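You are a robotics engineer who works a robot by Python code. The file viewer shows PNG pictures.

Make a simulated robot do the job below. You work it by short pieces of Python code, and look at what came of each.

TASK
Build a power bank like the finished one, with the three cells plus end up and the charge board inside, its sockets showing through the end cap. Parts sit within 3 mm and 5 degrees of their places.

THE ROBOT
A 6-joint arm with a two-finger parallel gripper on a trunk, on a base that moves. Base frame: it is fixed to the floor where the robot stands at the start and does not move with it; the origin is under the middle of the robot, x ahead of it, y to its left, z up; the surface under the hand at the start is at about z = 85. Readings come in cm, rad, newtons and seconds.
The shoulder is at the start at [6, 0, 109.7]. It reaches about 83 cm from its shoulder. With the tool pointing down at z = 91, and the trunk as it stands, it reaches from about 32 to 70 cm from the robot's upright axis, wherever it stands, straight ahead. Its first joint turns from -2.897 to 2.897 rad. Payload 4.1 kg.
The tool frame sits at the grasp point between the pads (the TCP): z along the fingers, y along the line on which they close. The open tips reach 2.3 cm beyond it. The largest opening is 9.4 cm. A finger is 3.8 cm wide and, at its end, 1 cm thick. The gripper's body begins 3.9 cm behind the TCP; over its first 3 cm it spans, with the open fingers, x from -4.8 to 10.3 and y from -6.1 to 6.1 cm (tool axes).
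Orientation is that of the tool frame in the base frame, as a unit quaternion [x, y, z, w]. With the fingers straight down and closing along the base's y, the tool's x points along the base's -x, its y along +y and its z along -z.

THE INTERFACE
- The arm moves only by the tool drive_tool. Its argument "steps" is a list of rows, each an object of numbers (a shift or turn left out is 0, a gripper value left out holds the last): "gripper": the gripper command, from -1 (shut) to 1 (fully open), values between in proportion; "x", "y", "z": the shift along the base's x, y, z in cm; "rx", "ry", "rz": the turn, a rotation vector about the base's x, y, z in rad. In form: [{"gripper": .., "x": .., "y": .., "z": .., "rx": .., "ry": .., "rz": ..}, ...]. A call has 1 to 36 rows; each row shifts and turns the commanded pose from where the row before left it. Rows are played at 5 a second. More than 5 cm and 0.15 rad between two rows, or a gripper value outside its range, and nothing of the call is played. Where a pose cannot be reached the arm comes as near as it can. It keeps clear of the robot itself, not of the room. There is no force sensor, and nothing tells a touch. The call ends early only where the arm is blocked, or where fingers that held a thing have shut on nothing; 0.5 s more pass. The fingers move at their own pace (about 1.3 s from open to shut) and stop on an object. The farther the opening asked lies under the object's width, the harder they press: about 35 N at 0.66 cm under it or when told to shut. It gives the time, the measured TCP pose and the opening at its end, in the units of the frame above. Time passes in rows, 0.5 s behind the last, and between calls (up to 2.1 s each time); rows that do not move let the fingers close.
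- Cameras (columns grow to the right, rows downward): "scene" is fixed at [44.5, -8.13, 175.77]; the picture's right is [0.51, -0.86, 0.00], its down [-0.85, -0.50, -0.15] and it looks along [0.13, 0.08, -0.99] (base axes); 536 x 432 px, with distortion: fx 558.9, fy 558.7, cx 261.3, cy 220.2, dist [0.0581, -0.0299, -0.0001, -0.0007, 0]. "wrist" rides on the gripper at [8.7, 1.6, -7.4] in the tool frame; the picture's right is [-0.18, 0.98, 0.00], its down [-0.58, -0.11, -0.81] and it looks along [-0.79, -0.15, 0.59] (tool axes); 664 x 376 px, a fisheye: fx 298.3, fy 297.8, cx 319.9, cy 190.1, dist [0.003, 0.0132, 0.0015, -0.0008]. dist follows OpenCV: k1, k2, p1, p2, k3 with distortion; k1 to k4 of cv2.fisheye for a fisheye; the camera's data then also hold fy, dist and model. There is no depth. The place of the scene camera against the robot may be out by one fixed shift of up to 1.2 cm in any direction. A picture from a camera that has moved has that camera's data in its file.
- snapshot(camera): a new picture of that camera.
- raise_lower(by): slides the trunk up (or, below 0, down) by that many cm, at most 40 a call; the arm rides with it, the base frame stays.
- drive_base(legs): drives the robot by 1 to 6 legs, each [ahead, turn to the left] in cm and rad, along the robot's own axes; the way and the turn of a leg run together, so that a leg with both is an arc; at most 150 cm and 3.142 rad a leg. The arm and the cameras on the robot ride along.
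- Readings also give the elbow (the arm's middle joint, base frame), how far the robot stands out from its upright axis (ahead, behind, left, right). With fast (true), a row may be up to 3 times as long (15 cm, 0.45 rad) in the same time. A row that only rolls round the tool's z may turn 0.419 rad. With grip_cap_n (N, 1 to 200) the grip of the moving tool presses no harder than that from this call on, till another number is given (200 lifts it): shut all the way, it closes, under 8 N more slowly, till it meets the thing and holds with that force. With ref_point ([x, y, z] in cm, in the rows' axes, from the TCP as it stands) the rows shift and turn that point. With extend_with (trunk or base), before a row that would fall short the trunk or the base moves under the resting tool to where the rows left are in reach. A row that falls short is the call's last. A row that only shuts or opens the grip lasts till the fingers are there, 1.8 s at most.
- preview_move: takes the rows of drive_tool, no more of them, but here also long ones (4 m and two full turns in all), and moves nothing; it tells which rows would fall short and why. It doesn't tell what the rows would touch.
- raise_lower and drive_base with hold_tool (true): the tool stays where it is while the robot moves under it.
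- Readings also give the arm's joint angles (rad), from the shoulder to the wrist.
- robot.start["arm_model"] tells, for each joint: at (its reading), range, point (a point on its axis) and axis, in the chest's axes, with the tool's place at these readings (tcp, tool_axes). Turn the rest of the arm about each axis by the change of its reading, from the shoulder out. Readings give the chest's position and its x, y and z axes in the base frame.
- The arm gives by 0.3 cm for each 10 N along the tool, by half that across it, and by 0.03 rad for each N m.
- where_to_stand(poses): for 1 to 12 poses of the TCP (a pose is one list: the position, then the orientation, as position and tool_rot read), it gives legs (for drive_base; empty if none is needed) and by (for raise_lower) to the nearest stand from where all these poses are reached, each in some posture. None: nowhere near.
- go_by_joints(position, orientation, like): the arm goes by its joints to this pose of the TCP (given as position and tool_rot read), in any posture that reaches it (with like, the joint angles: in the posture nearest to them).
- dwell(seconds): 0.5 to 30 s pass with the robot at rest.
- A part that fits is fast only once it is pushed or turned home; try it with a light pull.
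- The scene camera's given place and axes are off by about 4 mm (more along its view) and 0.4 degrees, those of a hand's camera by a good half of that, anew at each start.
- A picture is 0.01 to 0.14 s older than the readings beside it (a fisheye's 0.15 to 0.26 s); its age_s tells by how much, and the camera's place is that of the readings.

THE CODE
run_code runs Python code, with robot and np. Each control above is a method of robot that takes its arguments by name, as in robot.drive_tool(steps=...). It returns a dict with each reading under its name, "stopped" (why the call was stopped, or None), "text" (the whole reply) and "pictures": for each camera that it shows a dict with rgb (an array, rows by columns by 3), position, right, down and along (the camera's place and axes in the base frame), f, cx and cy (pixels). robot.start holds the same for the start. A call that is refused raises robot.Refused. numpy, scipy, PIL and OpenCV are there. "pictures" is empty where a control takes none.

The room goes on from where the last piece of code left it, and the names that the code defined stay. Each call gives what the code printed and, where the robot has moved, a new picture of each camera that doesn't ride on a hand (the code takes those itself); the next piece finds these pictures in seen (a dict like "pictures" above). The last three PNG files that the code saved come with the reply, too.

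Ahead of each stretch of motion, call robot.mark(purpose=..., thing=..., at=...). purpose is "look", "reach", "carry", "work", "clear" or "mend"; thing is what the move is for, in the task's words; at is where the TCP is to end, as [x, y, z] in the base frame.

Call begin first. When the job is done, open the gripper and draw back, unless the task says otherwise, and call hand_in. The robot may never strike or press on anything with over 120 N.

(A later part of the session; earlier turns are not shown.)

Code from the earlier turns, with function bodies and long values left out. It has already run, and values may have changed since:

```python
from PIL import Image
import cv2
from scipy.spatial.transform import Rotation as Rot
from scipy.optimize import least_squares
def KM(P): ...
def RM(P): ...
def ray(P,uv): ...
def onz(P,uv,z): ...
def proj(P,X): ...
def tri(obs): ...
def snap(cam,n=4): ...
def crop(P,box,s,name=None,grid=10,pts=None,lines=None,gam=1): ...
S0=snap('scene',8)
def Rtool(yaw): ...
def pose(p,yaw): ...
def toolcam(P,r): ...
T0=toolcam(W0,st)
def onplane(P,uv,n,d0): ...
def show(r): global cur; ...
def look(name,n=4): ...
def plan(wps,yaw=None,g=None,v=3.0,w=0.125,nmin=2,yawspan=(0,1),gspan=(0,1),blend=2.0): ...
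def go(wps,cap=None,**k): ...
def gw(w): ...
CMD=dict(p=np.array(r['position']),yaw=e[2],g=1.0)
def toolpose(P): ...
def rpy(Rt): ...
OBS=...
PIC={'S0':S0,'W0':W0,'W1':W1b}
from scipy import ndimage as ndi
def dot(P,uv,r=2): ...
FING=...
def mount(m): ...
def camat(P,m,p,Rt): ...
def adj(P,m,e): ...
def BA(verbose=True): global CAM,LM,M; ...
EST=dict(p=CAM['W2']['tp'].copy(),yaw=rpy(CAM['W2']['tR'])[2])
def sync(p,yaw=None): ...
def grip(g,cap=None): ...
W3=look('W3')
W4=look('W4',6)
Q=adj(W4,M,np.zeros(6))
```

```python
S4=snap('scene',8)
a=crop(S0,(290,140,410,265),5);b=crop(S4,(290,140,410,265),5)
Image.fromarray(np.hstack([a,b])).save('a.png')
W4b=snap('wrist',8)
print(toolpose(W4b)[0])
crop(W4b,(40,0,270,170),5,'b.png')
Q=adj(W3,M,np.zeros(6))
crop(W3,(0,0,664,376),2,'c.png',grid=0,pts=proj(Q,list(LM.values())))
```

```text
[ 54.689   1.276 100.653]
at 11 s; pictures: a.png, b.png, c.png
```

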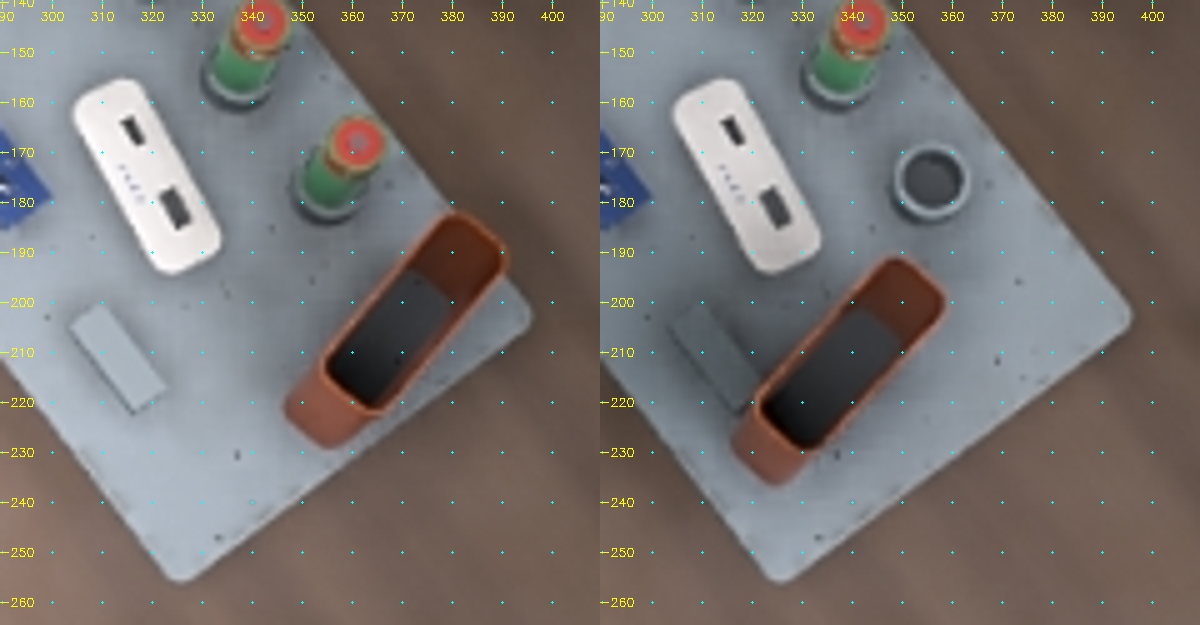

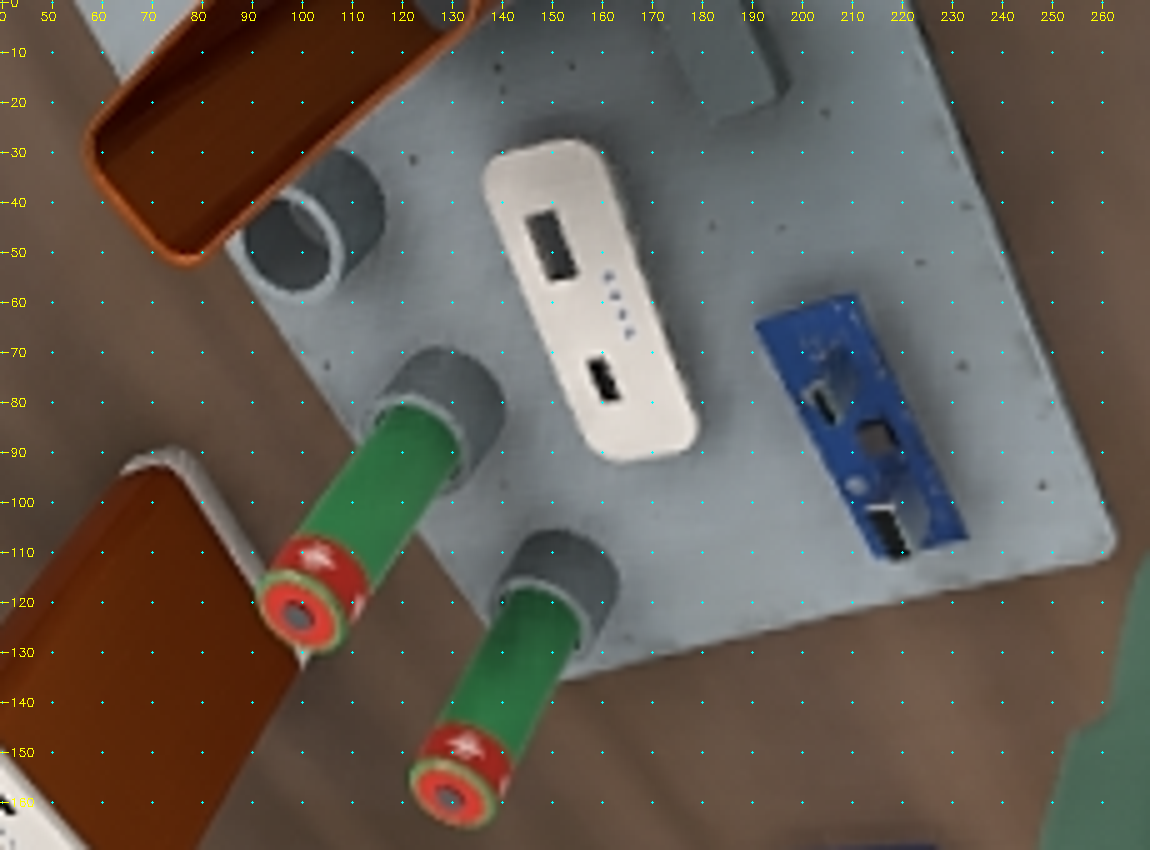

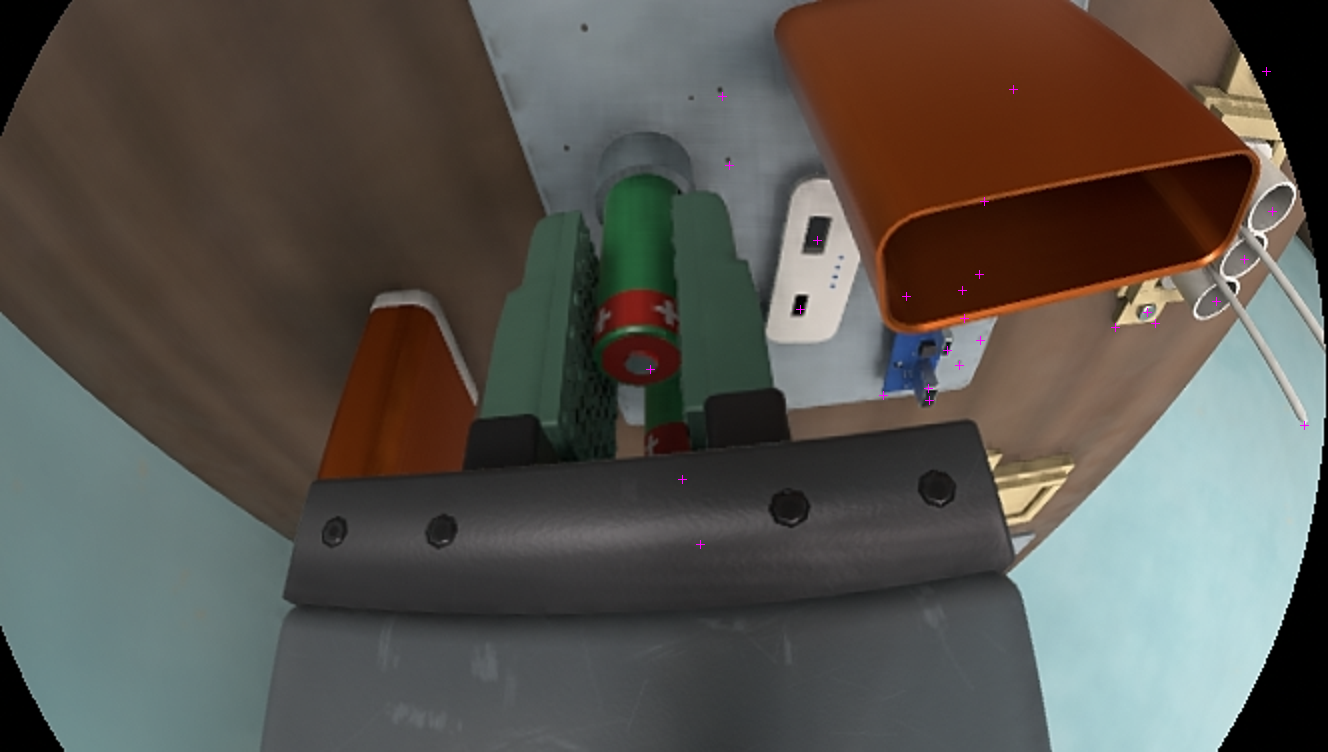

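```python
PIC['W4']=W4b;PIC['W3']=W3
for n,uv in {'c2':(99.2,122.6),'c1':(129.6,158.7),'s1':(333.4,59.9),'cup1':(327.3,35.4),'p1':(313.7,61.5),'p2':(305.4,27.5),'tabA':(321.4,70.8),'tabB':(348.9,66.5),'capA':(149.9,48.8),'capC':(160.3,75.6),'b3':(190.3,64),'b4':(210.6,58.2),'b1':(233.5,107),'usbA':(217.2,106.6),'usbC':(203.9,80.7)}.items(): OBS[n]['W4']=uv
for n,uv in {'d1':(122,31.5),'d3':(232,72.7),'d4':(248,96.7),'d5':(223.7,52),'d8':(204.7,22)}.items(): OBS[n]['W4']=dot(W4b,uv)[0]
OBS['d9']={'W2':(284.71,43.68)};OBS['d10']={'W2':(333.91,23.05)}
for n,uv in {'d1':(363.7,79.5),'d2':(359.7,44.5),'d9':(283,73.7),'d10':(345.3,48.5),'d4':(479.5,180.5)}.items(): OBS[n]['W3']=dot(W3,uv)[0]
for n,uv in {'capA':(408.3,117),'capC':(399.5,152.3),'s1':(573.3,156),'p2':(652.3,211),'cup3':(636,103)}.items(): OBS[n]['W3']=uv
import inspect
PS=[.15,.25]
def BA(verbose=True):
    global M,CAM,LM
    names=[n for n in OBS if len(OBS[n])>1];pk=list(PIC)
    X0=np.array([tri([(PIC[k],v) for k,v in OBS[n].items()])[0] for n in names])
    F0=np.array([1.8,2.15,1.8,-2.9,0.])
    x0=np.r_[np.zeros(6),F0,np.zeros(6*len(pk)),X0.ravel()]
    def un(x): return x[:6],x[6:11],x[11:11+6*len(pk)].reshape(-1,6),x[11+6*len(pk):].reshape(-1,3)
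    groups=[[i for i,n in enumerate(names) if n in G] for G in (['c1','c2','c3'],['s1','s2'],['cup1','cup2','cup3'],['p1','p2'],['d%d'%j for j in range(30)])]
    def res(x,rep=False):
        m,F,E,X=un(x);r=[m[:3]/.2,m[3:]/np.radians(.25),[F[4]/.05]]
        for G in groups: r.append((X[G,2]-X[G,2].mean())/.02)
        T=mount(m)
        for n,s,w,uv in FING:
            a={'tn':(F[0],F[1]),'tf':(-F[0],F[1]),'hn':(F[2],F[3])}[n]
            d=proj(T,(a[0],s*(w/2+F[4]),a[1]))[0]-uv;r.append(d/.7)
        for k,e in zip(pk,E):
            Q=adj(PIC[k],m,e)
            r+=[e[:3]/PS[0],e[3:]/np.radians(PS[1])] if k[0]=='W' else [e[:3]/.7,e[3:]/np.radians(.4)]
            I=[i for i,n in enumerate(names) if k in OBS[n]]
            if not I: continue
            d=proj(Q,X[I])-np.array([OBS[names[i]][k] for i in I]);r.append(d.ravel()/.3)
            if rep:print(k,e[:3],np.degrees(e[3:]),'rms',d.std().round(2),[(names[i],dd.round(1)) for i,dd in zip(I,d) if np.abs(dd).max()>.8],(Q['tp'],rpy(Q['tR'])) if 'tp' in Q else '')
        return np.concatenate(r)
    s=least_squares(res,x0,loss='soft_l1',f_scale=2,x_scale='jac')
    m,F,E,X=un(s.x);M=m;CAM={k:adj(PIC[k],m,e) for k,e in zip(pk,E)};LM=dict(zip(names,X))
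    if verbose:
        res(s.x,True);print('mount',m[:3],np.degrees(m[3:]),'F',F)
        for n in names:print(n,LM[n])
BA()
```

```text
S0 [0.099 0.156 0.27 ] [ 0.081  0.033 -0.176] rms 0.16 [] 
W0 [-0.048  0.019 -0.098] [-0.004 -0.026  0.256] rms 0.22 [] (array([ 37.212, -18.451, 115.572]), array([-0.004, -0.026,  0.142]))
W1 [-0.223 -0.017  0.069] [ 0.053  0.058 -0.377] rms 0.85 [('d4', array([2.4, 5.4]))] (array([ 54.218,  -4.224, 102.106]), array([-0.019,  0.196, 29.937]))
W2 [ 0.109  0.033 -0.111] [ 0.033  0.408 -0.166] rms 1.09 [('d4', array([-4.3,  6.4]))] (array([ 70.406, -10.68 ,  95.779]), array([ 0.396,  0.265, 66.692]))
W4 [ 0.378 -0.087  0.06 ] [-0.299  0.267  0.068] rms 0.99 [('d4', array([-0.3, -6.3]))] (array([ 55.066,   1.189, 100.713]), array([ 0.143,  0.553, 66.732]))
W3 [-0.125  0.043  0.059] [ 0.731 -1.127  0.353] rms 5.44 [('s1', array([-0.8,  0.5])), ('cup3', array([-0.1,  4.5])), ('p2', array([ 17.5, -14.8])), ('d4', array([ 3.2, -5.9]))] (array([ 70.771, -10.535,  91.167]), array([-0.716, -0.973, 67.036]))
mount [ 0.181 -0.039  0.017] [-0.083 -0.137  0.088] F [ 1.833  2.298  1.834 -2.805  0.064]
c2 [72.69  -6.081 91.538]
c1 [74.602 -1.668 91.538]
c3 [ 70.791 -10.479  91.539]
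s1 [55.926  4.558 85.387]
s2 [51.512 -5.718 85.388]
cup1 [54.572  1.379 87.895]
cup2 [53.743 -0.576 87.903]
cup3 [52.903 -2.525 87.896]
p1 [54.785  0.131 93.63 ]
p2 [53.983 -1.781 93.642]
blk [61.003 -8.675 85.79 ]
b1 [66.318  3.157 85.744]
b3 [65.88  -2.862 85.873]
b4 [64.018 -2.044 85.858]
usbA [66.372  1.534 87.245]
usbC [65.205 -1.191 87.275]
capA [67.561 -6.535 85.825]
capC [69.088 -4.067 85.881]
b2 [68.102  2.315 85.877]
tabA [57.451  5.027 85.193]
tabB [55.238  5.962 85.187]
d1 [68.716 -9.636 85.12 ]
d2 [ 67.876 -11.583  85.116]
d3 [64.059  0.492 85.11 ]
d4 [64.247  2.816 85.116]
d5 [63.136 -1.546 85.11 ]
d6 [64.75   3.412 85.115]
d7 [ 61.569 -12.336  85.118]
d8 [62.38  -4.66  85.114]
d9 [ 72.021 -12.279  85.119]
d10 [ 68.589 -11.749  85.114]
at 11 s; pictures: none, as the robot has not moved
```

```python
OBS['p1']['W3']=OBS['p2'].pop('W3');OBS['d6']['W3']=OBS['d4'].pop('W3')
BA()
def edge(P,pts,nrm,r=3,ch=None,sign=0):
    """subpixel strongest colour edge along normals; returns points and strength"""
    a=P['rgb'].astype(np.float32);ts=np.arange(-r-1,r+1.01,.25);out=[];S=[]
    for p,n in zip(pts,nrm):
        q=p+ts[:,None]*n
        v=np.stack([ndi.map_coordinates(a[:,:,c],[q[:,1],q[:,0]],order=1,mode='nearest') for c in range(3)],1)
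        g=ndi.gaussian_filter1d(v,2.5,axis=0,order=1)*4
        if ch is None: s=np.linalg.norm(g,axis=1)
        else:
            s=g@np.array(ch,float); s=np.abs(s) if sign==0 else s*sign
        s=s[4:-4];i=s.argmax();t=ts[4:-4][i]
        if 0<i<len(s)-1: t+=.25*.5*(s[i-1]-s[i+1])/(s[i-1]-2*s[i]+s[i+1]-1e-9);S.append(s[i])
        else: S.append(0)
        out.append(p+t*n)
    return np.array(out),np.array(S)
def curve_edges(Q,L,r=3,ch=None,sign=0,smin=4):
    q=proj(Q,L);t=np.gradient(q,axis=0);t/=np.linalg.norm(t,axis=1)[:,None];n=np.c_[t[:,1],-t[:,0]]
    e,s=edge(Q,q,n,r,ch,sign);H,Wd=Q['rgb'].shape[:2]
    ok=(s>smin)&(q[:,0]>2)&(q[:,1]>2)&(q[:,0]<Wd-3)&(q[:,1]<H-3)
    return e,n,ok
def fitmodel(fun,x0,sig,rs=(4,2,1.5),verbose=True):
    """fun(x)-> list of (camera, curve3d[,ch,sign])"""
    x0=np.array(x0,float);x=x0.copy();sig=np.array(sig,float)
    for r in rs:
        E=[curve_edges(c[0],c[1],r,*c[2:]) for c in fun(x)]
        def res(x):
            return np.concatenate([(((proj(c[0],c[1])-e)*n).sum(1))[ok]/.3 for c,(e,n,ok) in zip(fun(x),E)]+[(x-x0)/sig])
        s=least_squares(res,x,loss='cauchy',f_scale=1.5,x_scale=sig);x=s.x
    if verbose:
        rr=res(x)[:-len(x)]*.3;print('n',len(rr),'med',np.median(np.abs(rr)).round(2),'x',x,'sd',np.sqrt(np.diag(np.linalg.pinv(s.jac.T@s.jac))))
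    return x
def TC(P):
    T=mount(M);T['rgb']=P['rgb'];return T
def arc(c,r,a0,a1,n=20):
    a=np.radians(np.linspace(a0,a1,n));return np.array(c)+r*np.c_[np.cos(a),np.sin(a),0*a]
def seg(a,b,n=12): return np.linspace(np.array(a,float),np.array(b,float),n)
def cellmodel(T,Lc=6.4):
    def fun(x):
        t=np.array(x[:3]);b=np.array([x[3],x[4],x[2]+Lc]);r=x[5];o=T['position']
        d=o[:2]-t[:2];a0=np.arctan2(d[1],d[0]);da=np.arccos(r/np.linalg.norm(d))
        s=[r*np.array([np.cos(a0+k*da),np.sin(a0+k*da),0]) for k in(-1,1)]
        f=lambda q:t+(b-t)*q;A=np.degrees(a0);g=(-1,1,0)
        return [(T,arc(b,r,A-75,A+75,24),g),(T,seg(f(.6)+s[0],f(.97)+s[0]),g),(T,seg(f(.2)+s[0],f(.5)+s[0]),g),(T,seg(f(.83)+s[1],f(.98)+s[1],6),g),(T,arc(t,r*.88,A-80,A+80,16),g),(T,arc(t,r*.9,A+140,A+220,10))]
    return fun
T=TC(W4b);fun=cellmodel(T)
x=fitmodel(fun,[0,0,-.27,0,0,.915],[.2,.05,.05,.2,.1,.02]);cellx=x
crop(T,(270,55,370,205),7,'a.png',lines=[c[1] for c in fun(x)])
```

```text
S0 [0.033 0.083 0.219] [ 0.118  0.004 -0.128] rms 0.15 [] 
W0 [-0.056  0.003 -0.112] [ 0.008 -0.101  0.289] rms 0.24 [('p2', array([-0.8, -0.2]))] (array([ 37.204, -18.467, 115.558]), array([ 0.008, -0.101,  0.174]))
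W1 [-0.26  -0.036  0.059] [ 0.122 -0.076 -0.344] rms 0.15 [] (array([ 54.181,  -4.243, 102.095]), array([-0.028,  0.046, 29.971]))
W2 [ 0.071  0.028 -0.084] [ 0.138  0.369 -0.081] rms 0.14 [] (array([ 70.368, -10.685,  95.806]), array([ 0.402,  0.152, 66.777]))
W4 [ 0.317 -0.125  0.074] [-0.134  0.13   0.131] rms 2.03 [('d4', array([  0.2, -13. ]))] (array([ 55.006,   1.151, 100.727]), array([ 0.082,  0.347, 66.793]))
W3 [-0.038  0.126  0.046] [-0.02  -0.077  0.014] rms 0.21 [] (array([ 70.859, -10.452,  91.154]), array([-0.046,  0.13 , 66.692]))
mount [ 0.167 -0.039  0.016] [-0.109 -0.07   0.109] F [ 1.83   2.307  1.828 -2.799  0.063]
c2 [72.643 -6.082 91.563]
c1 [74.551 -1.67  91.565]
c3 [ 70.751 -10.479  91.563]
s1 [55.909  4.56  85.427]
s2 [51.479 -5.736 85.427]
cup1 [54.529  1.355 87.937]
cup2 [53.703 -0.598 87.944]
cup3 [52.874 -2.535 87.938]
p1 [54.734  0.1   93.671]
p2 [53.914 -1.826 93.683]
blk [60.971 -8.674 85.805]
b1 [66.272  3.151 85.779]
b3 [65.834 -2.863 85.904]
b4 [63.972 -2.048 85.891]
usbA [66.321  1.526 87.283]
usbC [65.157 -1.197 87.307]
capA [67.542 -6.528 85.833]
capC [69.112 -4.059 85.821]
b2 [68.049  2.31  85.917]
tabA [57.404  5.003 85.244]
tabB [55.194  5.933 85.241]
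d1 [68.684 -9.63  85.14 ]
d2 [ 67.844 -11.562  85.141]
d3 [64.015  0.49  85.137]
d4 [63.655  2.286 85.138]
d5 [63.092 -1.548 85.136]
d6 [64.697  3.4   85.135]
d7 [ 61.533 -12.328  85.141]
d8 [62.342 -4.66  85.137]
d9 [ 71.971 -12.289  85.139]
d10 [ 68.555 -11.733  85.138]
n 79 med 0.1 x [-0.088 -0.063 -0.28  -0.027  0.     0.916] sd [0.056 0.012 0.044 0.032 0.007 0.005]
at 11 s; pictures: a.png
```

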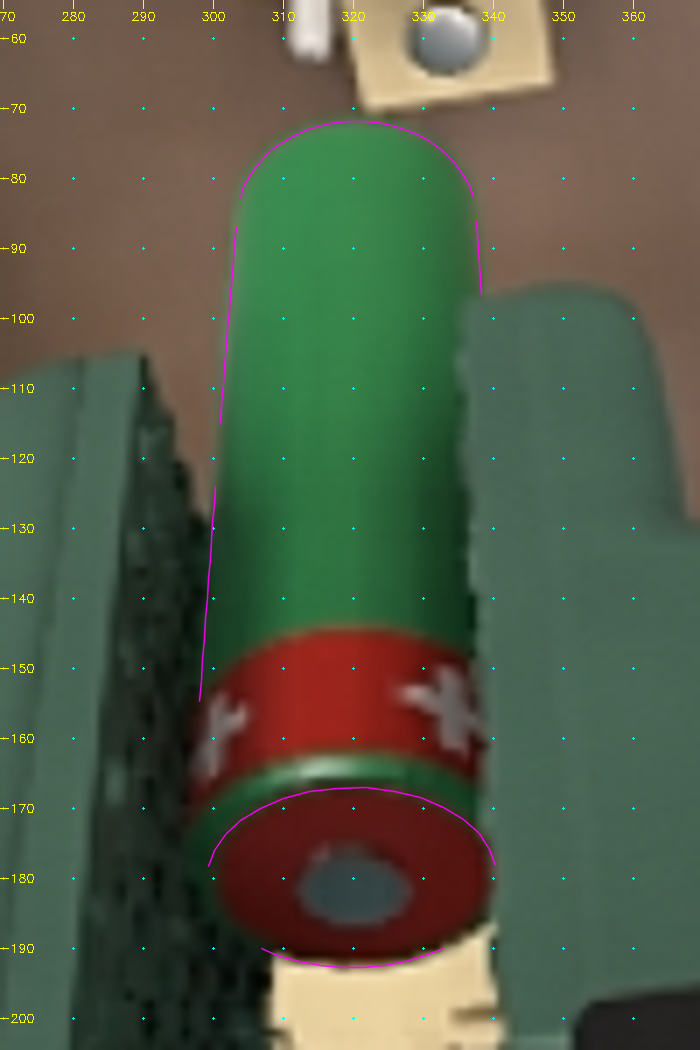

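```python
OBS['d6']['W4']=OBS['d4'].pop('W4');BA(False)
Q=CAM['W4'];bot=np.array([0.02,0,6.02])
b=Q['tp']+Q['tR']@bot;print(Q['tp'],b,LM['cup1'])
sync(Q['tp'],66.9)
t=Q['tp']+LM['cup1']-b
go([(t[0],t[1],100.2),(t[0],t[1],t[2]+0.45)],v=1.5,blend=.3)
W5=look('W5',6);print(toolpose(W5)[0],rpy(toolpose(W5)[1]))
Q=camat(W5,M,CMD['p'],CAM['W4']['tR'])
crop(W5,(260,10,380,130),9,'b.png',pts=proj(Q,list(LM.values())))
crop(W5,(30,30,290,220),4,'a.png',pts=proj(Q,list(LM.values())))
```

```text
[ 55.004   1.144 100.73 ] [54.976  1.1   94.71 ] [54.529  1.358 87.938]
6 rows
t 12.5 pos [54.4, 1.5, 96.13] rpy [-1.338  0.469 66.739] w 1.71 stopped None cmd [54.558  1.401 94.408] 66.9 chest [8.75, 0.07, 109.83]
[54.51   1.394 95.976] [-1.38   0.627 66.603]
at 13 s; pictures: scene, b.png, a.png
```

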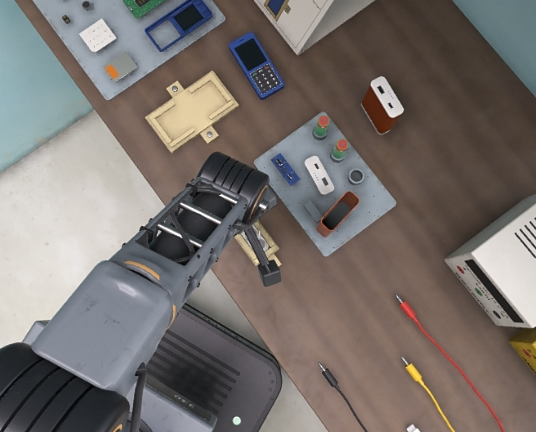

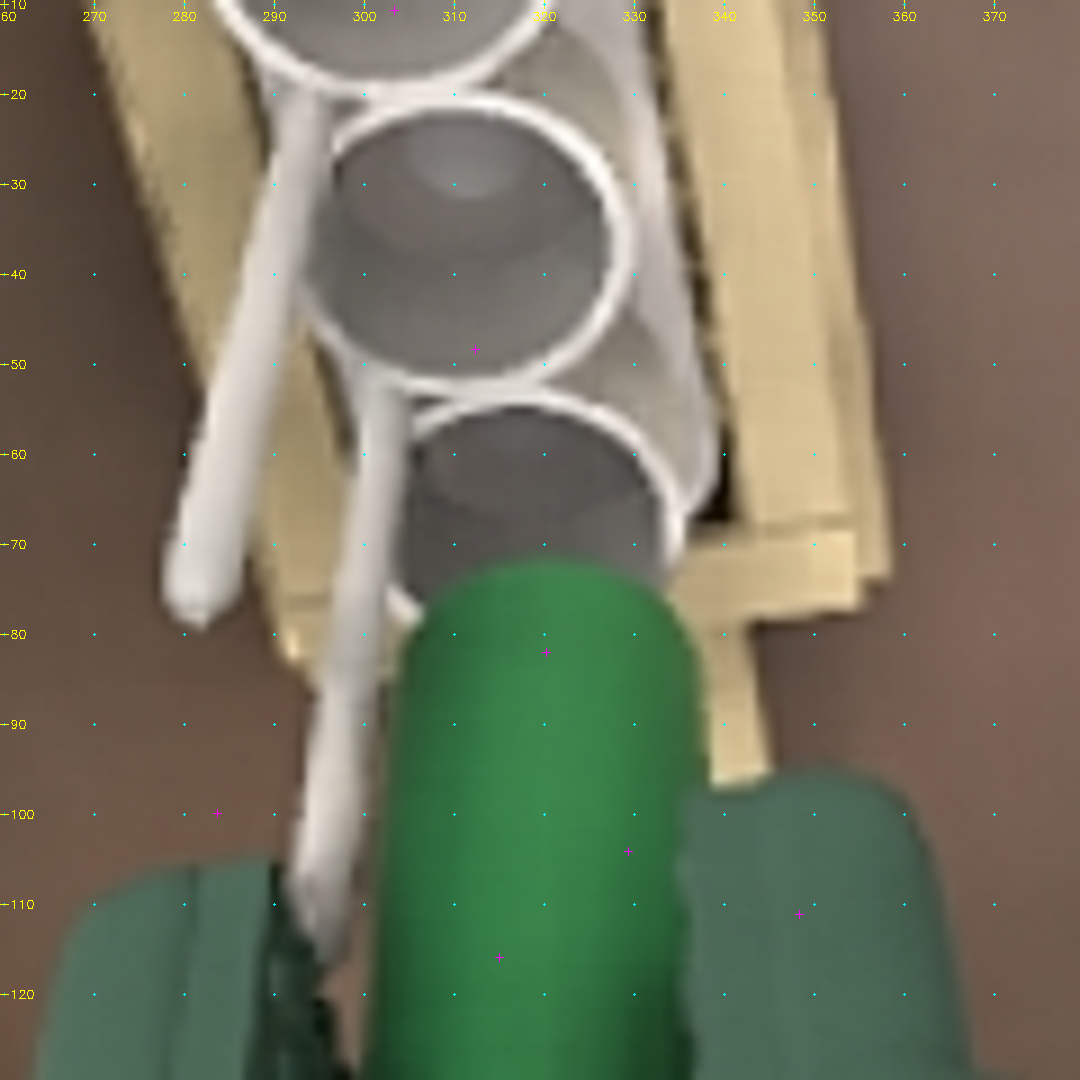

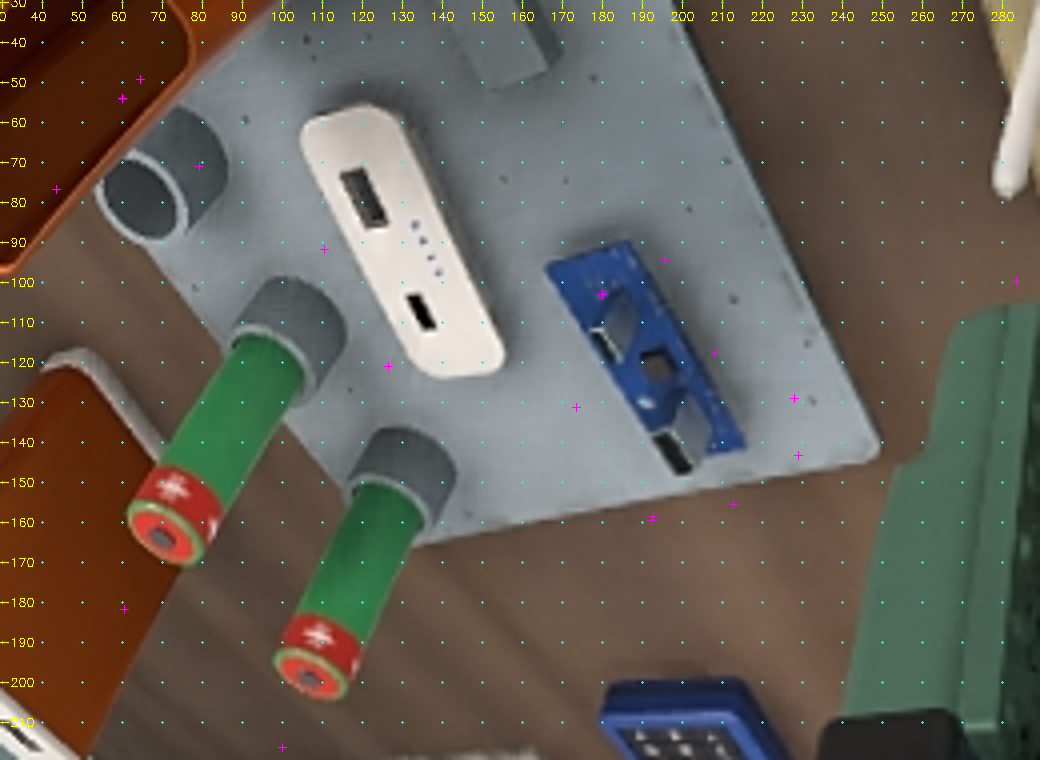

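```python
PIC['W5']=W5
for n,uv in {'c2':(69.8,163.6),'c1':(106.7,199),'cup2':(310.8,36.6),'p2':(281.4,77.3),'capA':(120.4,78.9),'capC':(134.7,107.3),'b3':(165.3,95.8),'b4':(186.7,89.3),'b1':(216.3,141),'usbA':(197.5,142.7),'usbC':(180.3,116)}.items(): OBS[n]['W5']=uv
for n,uv in {'d1':(91,59.3),'d3':(213,104.3),'d6':(232.3,129.7),'d5':(201.7,81.7),'d8':(178,48.7)}.items(): OBS[n]['W5']=dot(W5,uv)[0]
BA(False)
for k in('W4','W5'):print(CAM[k]['tp'],rpy(CAM[k]['tR']))
def frame(c,ang):
    R=Rot.from_euler('z',ang,degrees=True).as_matrix();return lambda X:np.array(X)@R.T+np.array([c[0],c[1],0])
def sil(Q,c,r,z0,z1,n=10):
    d=Q['position'][:2]-c[:2];a0=np.arctan2(d[1],d[0]);da=np.arccos(r/np.linalg.norm(d))
    return [seg([c[0]+r*np.cos(a0+k*da),c[1]+r*np.sin(a0+k*da),z0],[c[0]+r*np.cos(a0+k*da),c[1]+r*np.sin(a0+k*da),z1],n) for k in(-1,1)]
def holder(x,keys=('W1','W2','W4','W5')):
    F=frame(x[:2],x[2]);z,pit,ri,ro,pv,pr=x[3:9];out=[]
    for k in keys:
        Q=CAM[k]
        for i in(-1,0,1):
            if k=='W5' and i==1: out.append((Q,F(arc((i*pit,0,z),ri,90,220)),(1,1,1),1));continue
            out.append((Q,F(arc((i*pit,0,z),ri,-20,200,24)),(1,1,1),1))
            out.append((Q,F(arc((i*pit,0,z),ro,35 if i<1 else -50,145 if i>-1 else 240,14)),(1,1,1),-1))
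        for s in(-.5,.5):
            for L in sil(Q,F((s*pit,-pv,0)),pr,91,93.1):out.append((Q,L))
    return out
def holder_(x): return [(c[0],c[1]) if len(c)==2 else (c[0],c[1],c[2],-c[3]) for c in holder(x)]
hx=fitmodel(holder_,[*LM['cup2'][:2],66.95,87.94,2.11,.97,1.08,.68,.15],[.1,.1,1,.1,.05,.05,.05,.05,.05],rs=(1.5,1.2))
H=hx.copy()
a=crop(CAM['W5'],(265,0,365,120),6,lines=[c[1] for c in holder(hx,['W5'])]);b=crop(CAM['W1'],(320,0,420,120),6,lines=[c[1] for c in holder(hx,['W1'])])
Image.fromarray(np.hstack([a,b])).save('a.png')
Q=CAM['W5'];print('post in tool',Q['tR'].T@(frame(hx[:2],hx[2])((hx[4]/2,-hx[7],93.68))-Q['tp']))
print('floor disc',tri([(CAM['W4'],(321.5,1.8)),(CAM['W5'],(311.5,25.7)),(CAM['W1'],(364.3,30.3))]))
```

```text
[ 55.047   1.11  100.74 ] [ 0.011  0.357 66.763]
[54.389  1.484 95.919] [-0.98   0.294 66.6  ]
n 473 med 0.19 x [53.779 -0.643 66.752 88.039  2.098  0.93   1.101  0.65   0.156] sd [0.004 0.003 0.082 0.005 0.003 0.003 0.004 0.005 0.003]
post in tool [ 1.132 -0.892  2.261]
floor disc (array([53.767, -0.629, 86.34 ]), [array([-0.2, -0.1]), array([ 0.1, -0.1]), array([0.1, 0.1])])
at 13 s; pictures: a.png
```

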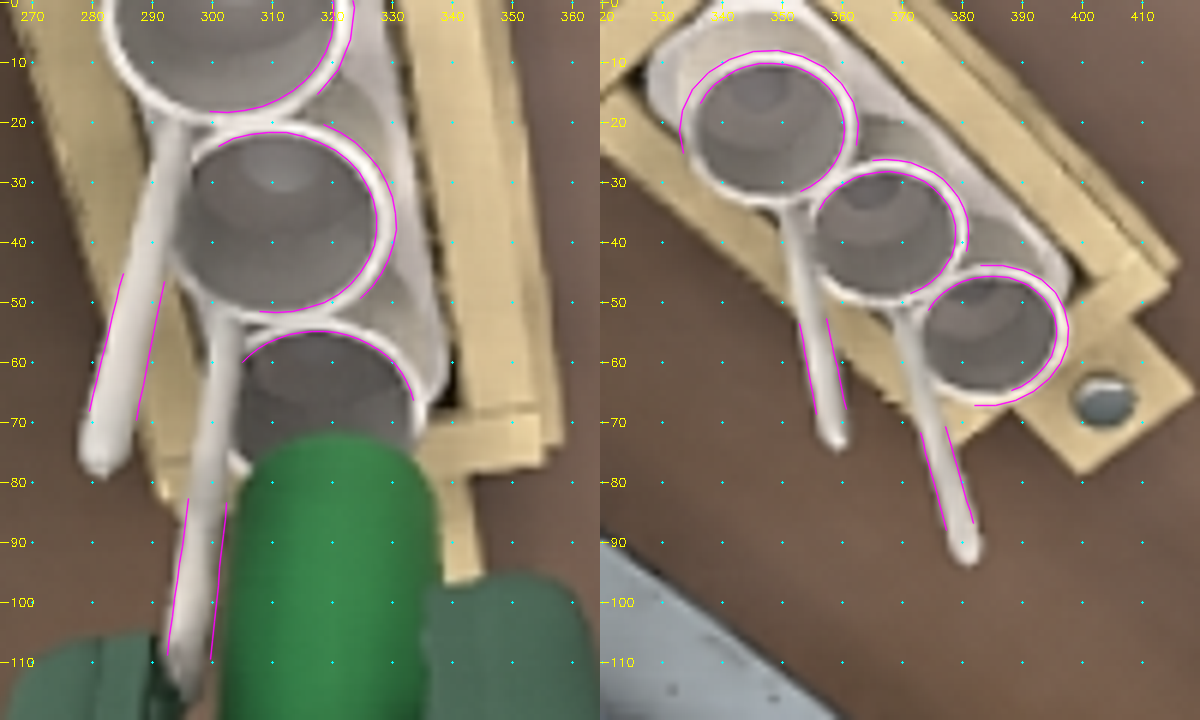

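```python
print({k:LM[k] for k in('cup1','cup2','p1','p2','c1','c2','c3','d1')})
HF=frame(H[:2],H[2]);CUP={i:HF((i*H[4],0,H[3])) for i in(-1,0,1)};print(CUP)
sync((54.317,1.607,94.33),66.95)
robot.mark(purpose='mend',thing='cell',at=[54.6,1.3,96.6])
go([(54.317,1.607,96.3),(54.62,1.35,96.7)],yaw=82,yawspan=(.7,1),v=1.2,blend=.2,w=.14)
W6=look('W6',6);print(toolpose(W6)[0],rpy(toolpose(W6)[1]))
Q=adj(W6,M,np.zeros(6))
crop(W6,(0,0,664,376),2,'a.png',grid=0,pts=proj(Q,list(LM.values())))
```

```text
{'cup1': array([54.58 ,  1.313, 87.998]), 'cup2': array([53.75 , -0.633, 88.004]), 'p1': array([54.779,  0.06 , 93.723]), 'p2': array([53.962, -1.865, 93.736]), 'c1': array([74.559, -1.719, 91.653]), 'c2': array([72.648, -6.131, 91.652]), 'c3': array([ 70.763, -10.514,  91.652]), 'd1': array([68.714, -9.656, 85.219])}
{-1: array([52.951, -2.57 , 88.039]), 0: array([53.779, -0.643, 88.039]), 1: array([54.607,  1.285, 88.039])}
7 rows
t 14.2 pos [54.6, 1.09, 96.79] rpy [-0.162 -0.011 81.973] w 1.71 stopped None cmd [54.62  1.35 96.7 ] 82 chest [9.02, -0.06, 109.69]
[54.751  1.26  96.599] [-0.239  0.049 81.833]
at 14 s; pictures: scene, a.png
```

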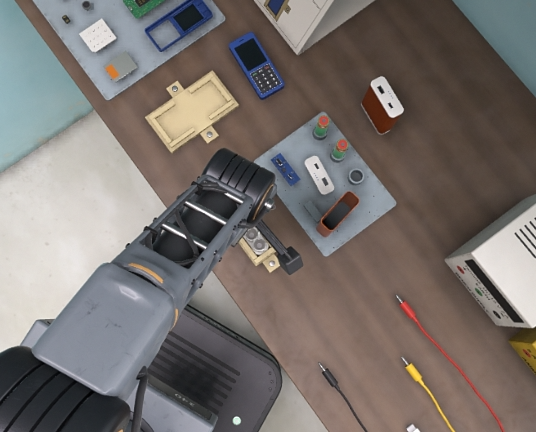

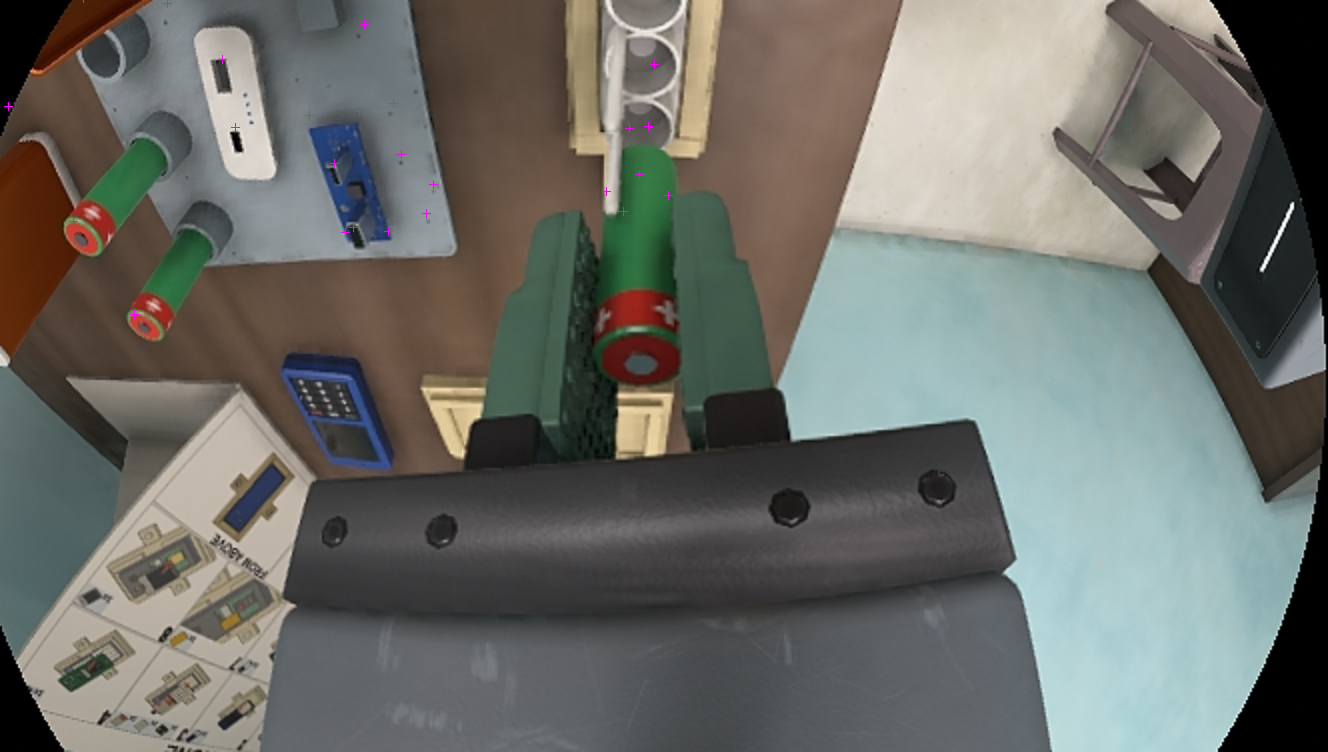

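```python
def ortho(Q,c,half,res=0.04):
    n=int(round(half/res));g=np.arange(-n,n+1)*res;xx,yy=np.meshgrid(g,g)
    q=proj(Q,np.c_[c[0]+xx.ravel(),c[1]+yy.ravel(),np.full(xx.size,c[2])]).reshape(len(g),len(g),2).astype(np.float32)
    return cv2.remap(Q['rgb'].astype(np.float32),q[...,0],q[...,1],cv2.INTER_CUBIC,borderMode=cv2.BORDER_REPLICATE)
PATCH={'c1':.7,'c2':.7,'cup1':1.1,'cup2':1.1,'cup3':1.1,'s1':.7,'s2':.7,'tabA':.5,'tabB':.5,'capA':.9,'capC':.7,'b1':.4,'b3':.5,'b4':.5,**{'d%d'%i:.45 for i in range(1,11)}}
GONE=set()
def match(Q,n,rng):
    X=LM[n];q=proj(Q,X)[0]
    if not(8<q[0]<655 and 6<q[1]<230):return None
    dv=lambda C:(C['position']-X)/np.linalg.norm(C['position']-X)
    ks=[k for k in OBS[n] if k[0]=='W' and k!='W0' and k in CAM]
    if not ks:return None
    best=None
    for k in sorted(ks,key=lambda k:-dv(CAM[k])@dv(Q))[:2]:
        t=ortho(CAM[k],X,PATCH[n]);im=ortho(Q,X,PATCH[n]+rng)
        s=cv2.matchTemplate(im,t,cv2.TM_CCOEFF_NORMED);j,i=np.unravel_index(s.argmax(),s.shape)
        if not(0<i<s.shape[1]-1 and 0<j<s.shape[0]-1):continue
        f=lambda a,b,c:.5*(a-c)/(a-2*b+c)
        d=np.array([i+f(*s[j,i-1:i+2])-(s.shape[1]-1)/2,j+f(*s[j-1:j+2,i])-(s.shape[0]-1)/2,0])*.04
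        if best is None or s[j,i]>best[1]:best=(proj(Q,X+d)[0],s[j,i])
    return best
def locate(P,extra={},verbose=True,thr=.65):
    e=np.zeros(6);sig=np.r_[[.25]*3,np.radians([.4,.4,.8])]
    for rng in(1.0,.28):
        Q=adj(P,M,e);mm={n:match(Q,n,rng) for n in PATCH if n not in GONE and n in LM}
        mm={n:v[0] for n,v in mm.items() if v is not None and v[1]>thr};mm.update(extra)
        X=np.array([LM[n] for n in mm]);U=np.array(list(mm.values()))
        res=lambda e:np.r_[(proj(adj(P,M,e),X)-U).ravel()/.3,e/sig]
        e=least_squares(res,e,loss='soft_l1',x_scale=sig).x
        s=least_squares(res,e,loss='cauchy',f_scale=2,x_scale=sig);e=s.x
    Q=adj(P,M,e);Q['e']=e;Q['mm']=mm
    if verbose:
        print({n:float(d.round(1)) for n,d in zip(mm,np.linalg.norm(proj(Q,X)-U,axis=1))})
        print('TCP',Q['tp'],rpy(Q['tR']),'-cmd',Q['tp']-CMD['p'],'-read',e[:3])
    return Q
def uvz(X):
    a=np.radians(H[2]);d=np.array(X)-np.array([H[0],H[1],0]);return np.array([d[0]*np.cos(a)+d[1]*np.sin(a),d[0]*np.sin(a)-d[1]*np.cos(a),d[2]])
def XYZ(u,v,z): return HF((u,-v,z))
def hlines(Q):
    return [HF(arc((i*H[4],0,H[3]),1.015,0,360,40)) for i in(-1,0,1)]+[L for s in(-.5,.5) for L in sil(Q,HF((s*H[4],-H[7],0)),.156,88,93.5)]
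Q=locate(W6);Q6=Q
print('cell bottom',uvz(Q['tp']+Q['tR']@bot),'tcp',uvz(Q['tp']),'cmd',uvz(CMD['p']))
crop(Q,(260,0,380,120),8,'a.png',lines=hlines(Q))
```

```text
{'c1': 0.2, 'c2': 0.1, 'capA': 0.1, 'capC': 0.1, 'b1': 0.1, 'b3': 0.0, 'b4': 0.5, 'd1': 0.3, 'd3': 0.1, 'd4': 0.1, 'd5': 0.2, 'd6': 0.2, 'd8': 0.1}
TCP [54.518  1.332 96.632] [-0.192  0.277 79.633] -cmd [-0.102 -0.018 -0.068] -read [-0.232  0.072  0.033]
cell bottom [ 2.063 -0.069 90.612] tcp [ 2.106 -0.1   96.632] cmd [ 2.163 -0.014 96.7  ]
at 14 s; pictures: a.png
```

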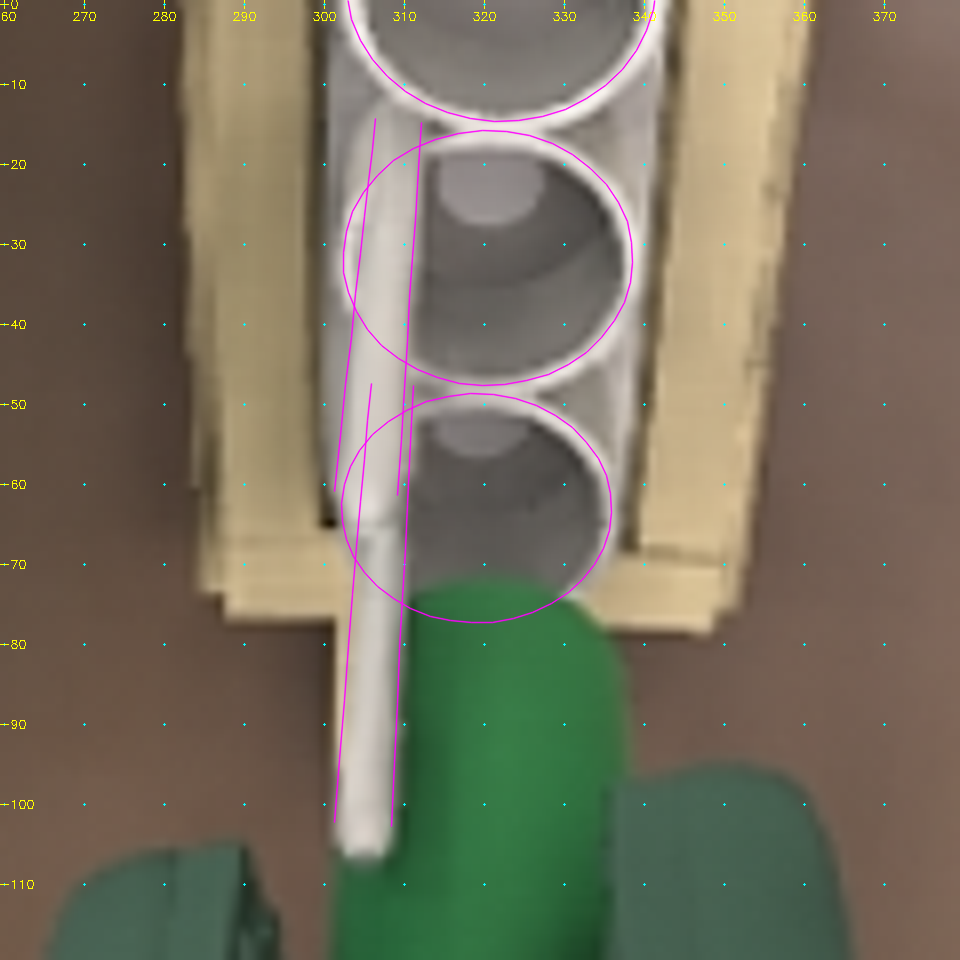

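```python
P=look('W6b',4);print(P['age_s'],W6['age_s']);Q=locate(P)
show(robot.dwell(seconds=0.5))
W7=look('W7',6);print(W7['age_s']);Q=locate(W7)
print('cell bottom',uvz(Q['tp']+Q['tR']@bot),'tcp',uvz(Q['tp']),'cmd',uvz(CMD['p']))
```

```text
0.229 0.229
{'c1': 0.2, 'c2': 0.1, 'capA': 0.1, 'capC': 0.1, 'b1': 0.1, 'b3': 0.0, 'b4': 0.5, 'd1': 0.3, 'd3': 0.1, 'd4': 0.1, 'd5': 0.2, 'd6': 0.2, 'd8': 0.1}
TCP [54.519  1.336 96.632] [-0.192  0.285 79.623] -cmd [-0.101 -0.014 -0.068] -read [-0.232  0.075  0.033]
t 14.7 pos [54.57, 1.1, 96.77] rpy [-0.162 -0.011 81.973] w 1.71 stopped None cmd [54.62  1.35 96.7 ] 82 chest [9.01, -0.05, 109.69]
0.24
{'c1': 0.1, 'c2': 0.0, 'capA': 0.0, 'capC': 0.1, 'b1': 0.4, 'b3': 0.1, 'b4': 0.2, 'd3': 0.0, 'd4': 0.8, 'd5': 0.6, 'd6': 0.0, 'd8': 0.1}
TCP [54.635  1.272 96.694] [-0.297  0.317 81.791] -cmd [ 0.015 -0.078 -0.006] -read [-0.087 -0.001  0.118]
cell bottom [ 2.054  0.075 90.674] tcp [ 2.097  0.031 96.694] cmd [ 2.163 -0.014 96.7  ]
at 15 s; pictures: scene
```

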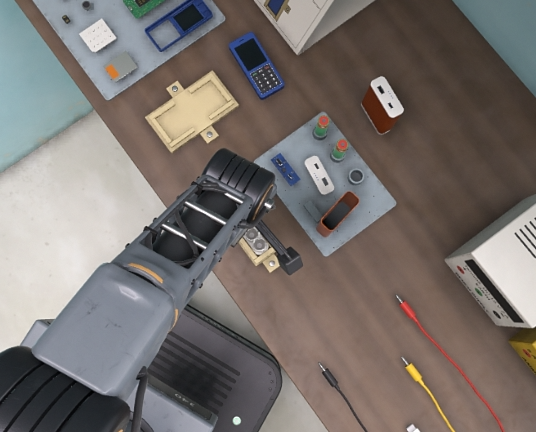

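```python
def go(wps,cap=None,settle=2,**k):
    rows,p,y,g=plan(wps,**k);rows+=[dict(x=0.)]*settle
    for i in range(0,len(rows),36):
        kw={} if cap is None else dict(grip_cap_n=cap)
        r=robot.drive_tool(steps=rows[i:i+36],**kw)
        if r['stopped']: print(r['text']);break
    CMD.update(p=p,yaw=y,g=g);print(len(rows),'rows');show(r);return r
def duv(u,v,z): return XYZ(u,v,z)-XYZ(0,0,0)
def refine(P,Q,curves,verbose=True,wf=.5):
    e=Q['e'].copy();mm=Q['mm'];sig=np.r_[[.15]*3,np.radians([.3,.3,.3])]
    X=np.array([LM[n] for n in mm]);U=np.array(list(mm.values()))
    for r in(1.5,1.2):
        Q=adj(P,M,e);C=curves(Q);E=[curve_edges(Q,c[0],r,*c[1:],smin=8) for c in C]
        def res(e):
            Q=adj(P,M,e)
            return np.concatenate([(((proj(Q,c[0])-ee)*n).sum(1))[ok]/.4 for c,(ee,n,ok) in zip(C,E)]+[(proj(Q,X)-U).ravel()/wf,e/sig])
        e=least_squares(res,e,loss='cauchy',f_scale=1.5,x_scale=sig).x
    Q=adj(P,M,e);Q['e']=e;Q['mm']=mm
    n=sum(k[2].sum() for k in E)
    if verbose:print('refined n',n,'med',np.median(np.abs(res(e)[:n]))*.4,'tcp uvz',uvz(Q['tp']),rpy(Q['tR']),'cmd',uvz(CMD['p']))
    return Q
def cupcurves(cups,posts=(-.5,.5),pz=(90,92.5)):
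    def f(Q):
        out=[]
        for i,(a0,a1) in cups.items():
            out.append((HF(arc((i*H[4],0,H[3]),H[5],a0,a1,24)),(1,1,1),-1))
            out.append((HF(arc((i*H[4],0,H[3]),H[6],max(a0,35),min(a1,145),10)),(1,1,1),1))
        for s in posts:
            for L in sil(Q,HF((s*H[4],-H[7],0)),H[8],*pz):out.append((L,None,0))
        return out
    return f
robot.mark(purpose='carry',thing='cell',at=[54.6,1.3,92.4])
t=CMD['p']+duv(.04,-.06,0)
go([(t[0],t[1],94.4)],v=1.2)
W8=look('W8',6);Q=locate(W8)
Q=refine(W8,Q,cupcurves({-1:(-30,200),0:(-20,200)},pz=(89,91)))
print('cell bottom',uvz(Q['tp']+Q['tR']@bot))
crop(Q,(270,20,370,130),10,'a.png',lines=hlines(Q)+[Q['tp']+arc(bot,.915,0,360,40)@Q['tR'].T])
crop(Q,(270,20,370,130),10,'b.png')
```

```text
4 rows
t 15.6 pos [54.51, 1.25, 94.51] rpy [-0.162 -0.011 81.973] w 1.71 stopped None cmd [54.581  1.41  94.4  ] 82 chest [9.01, -0.06, 109.69]
{'c1': 0.1, 'c2': 0.1, 'capA': 0.1, 'capC': 0.1, 'b1': 0.2, 'b3': 0.0, 'b4': 0.2, 'd1': 0.0, 'd3': 0.1, 'd4': 0.1, 'd5': 0.3, 'd6': 0.1, 'd8': 0.1}
TCP [54.578  1.382 94.447] [-0.361  0.305 81.726] -cmd [-0.002 -0.028  0.047] -read [-0.034  0.099  0.105]
refined n 87 med 0.1790956133261474 tcp uvz [ 2.133 -0.036 94.538] [-0.065  0.264 81.893] cmd [ 2.203 -0.074 94.4  ]
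cell bottom [ 2.088 -0.017 88.518]
at 16 s; pictures: scene, a.png, b.png
```

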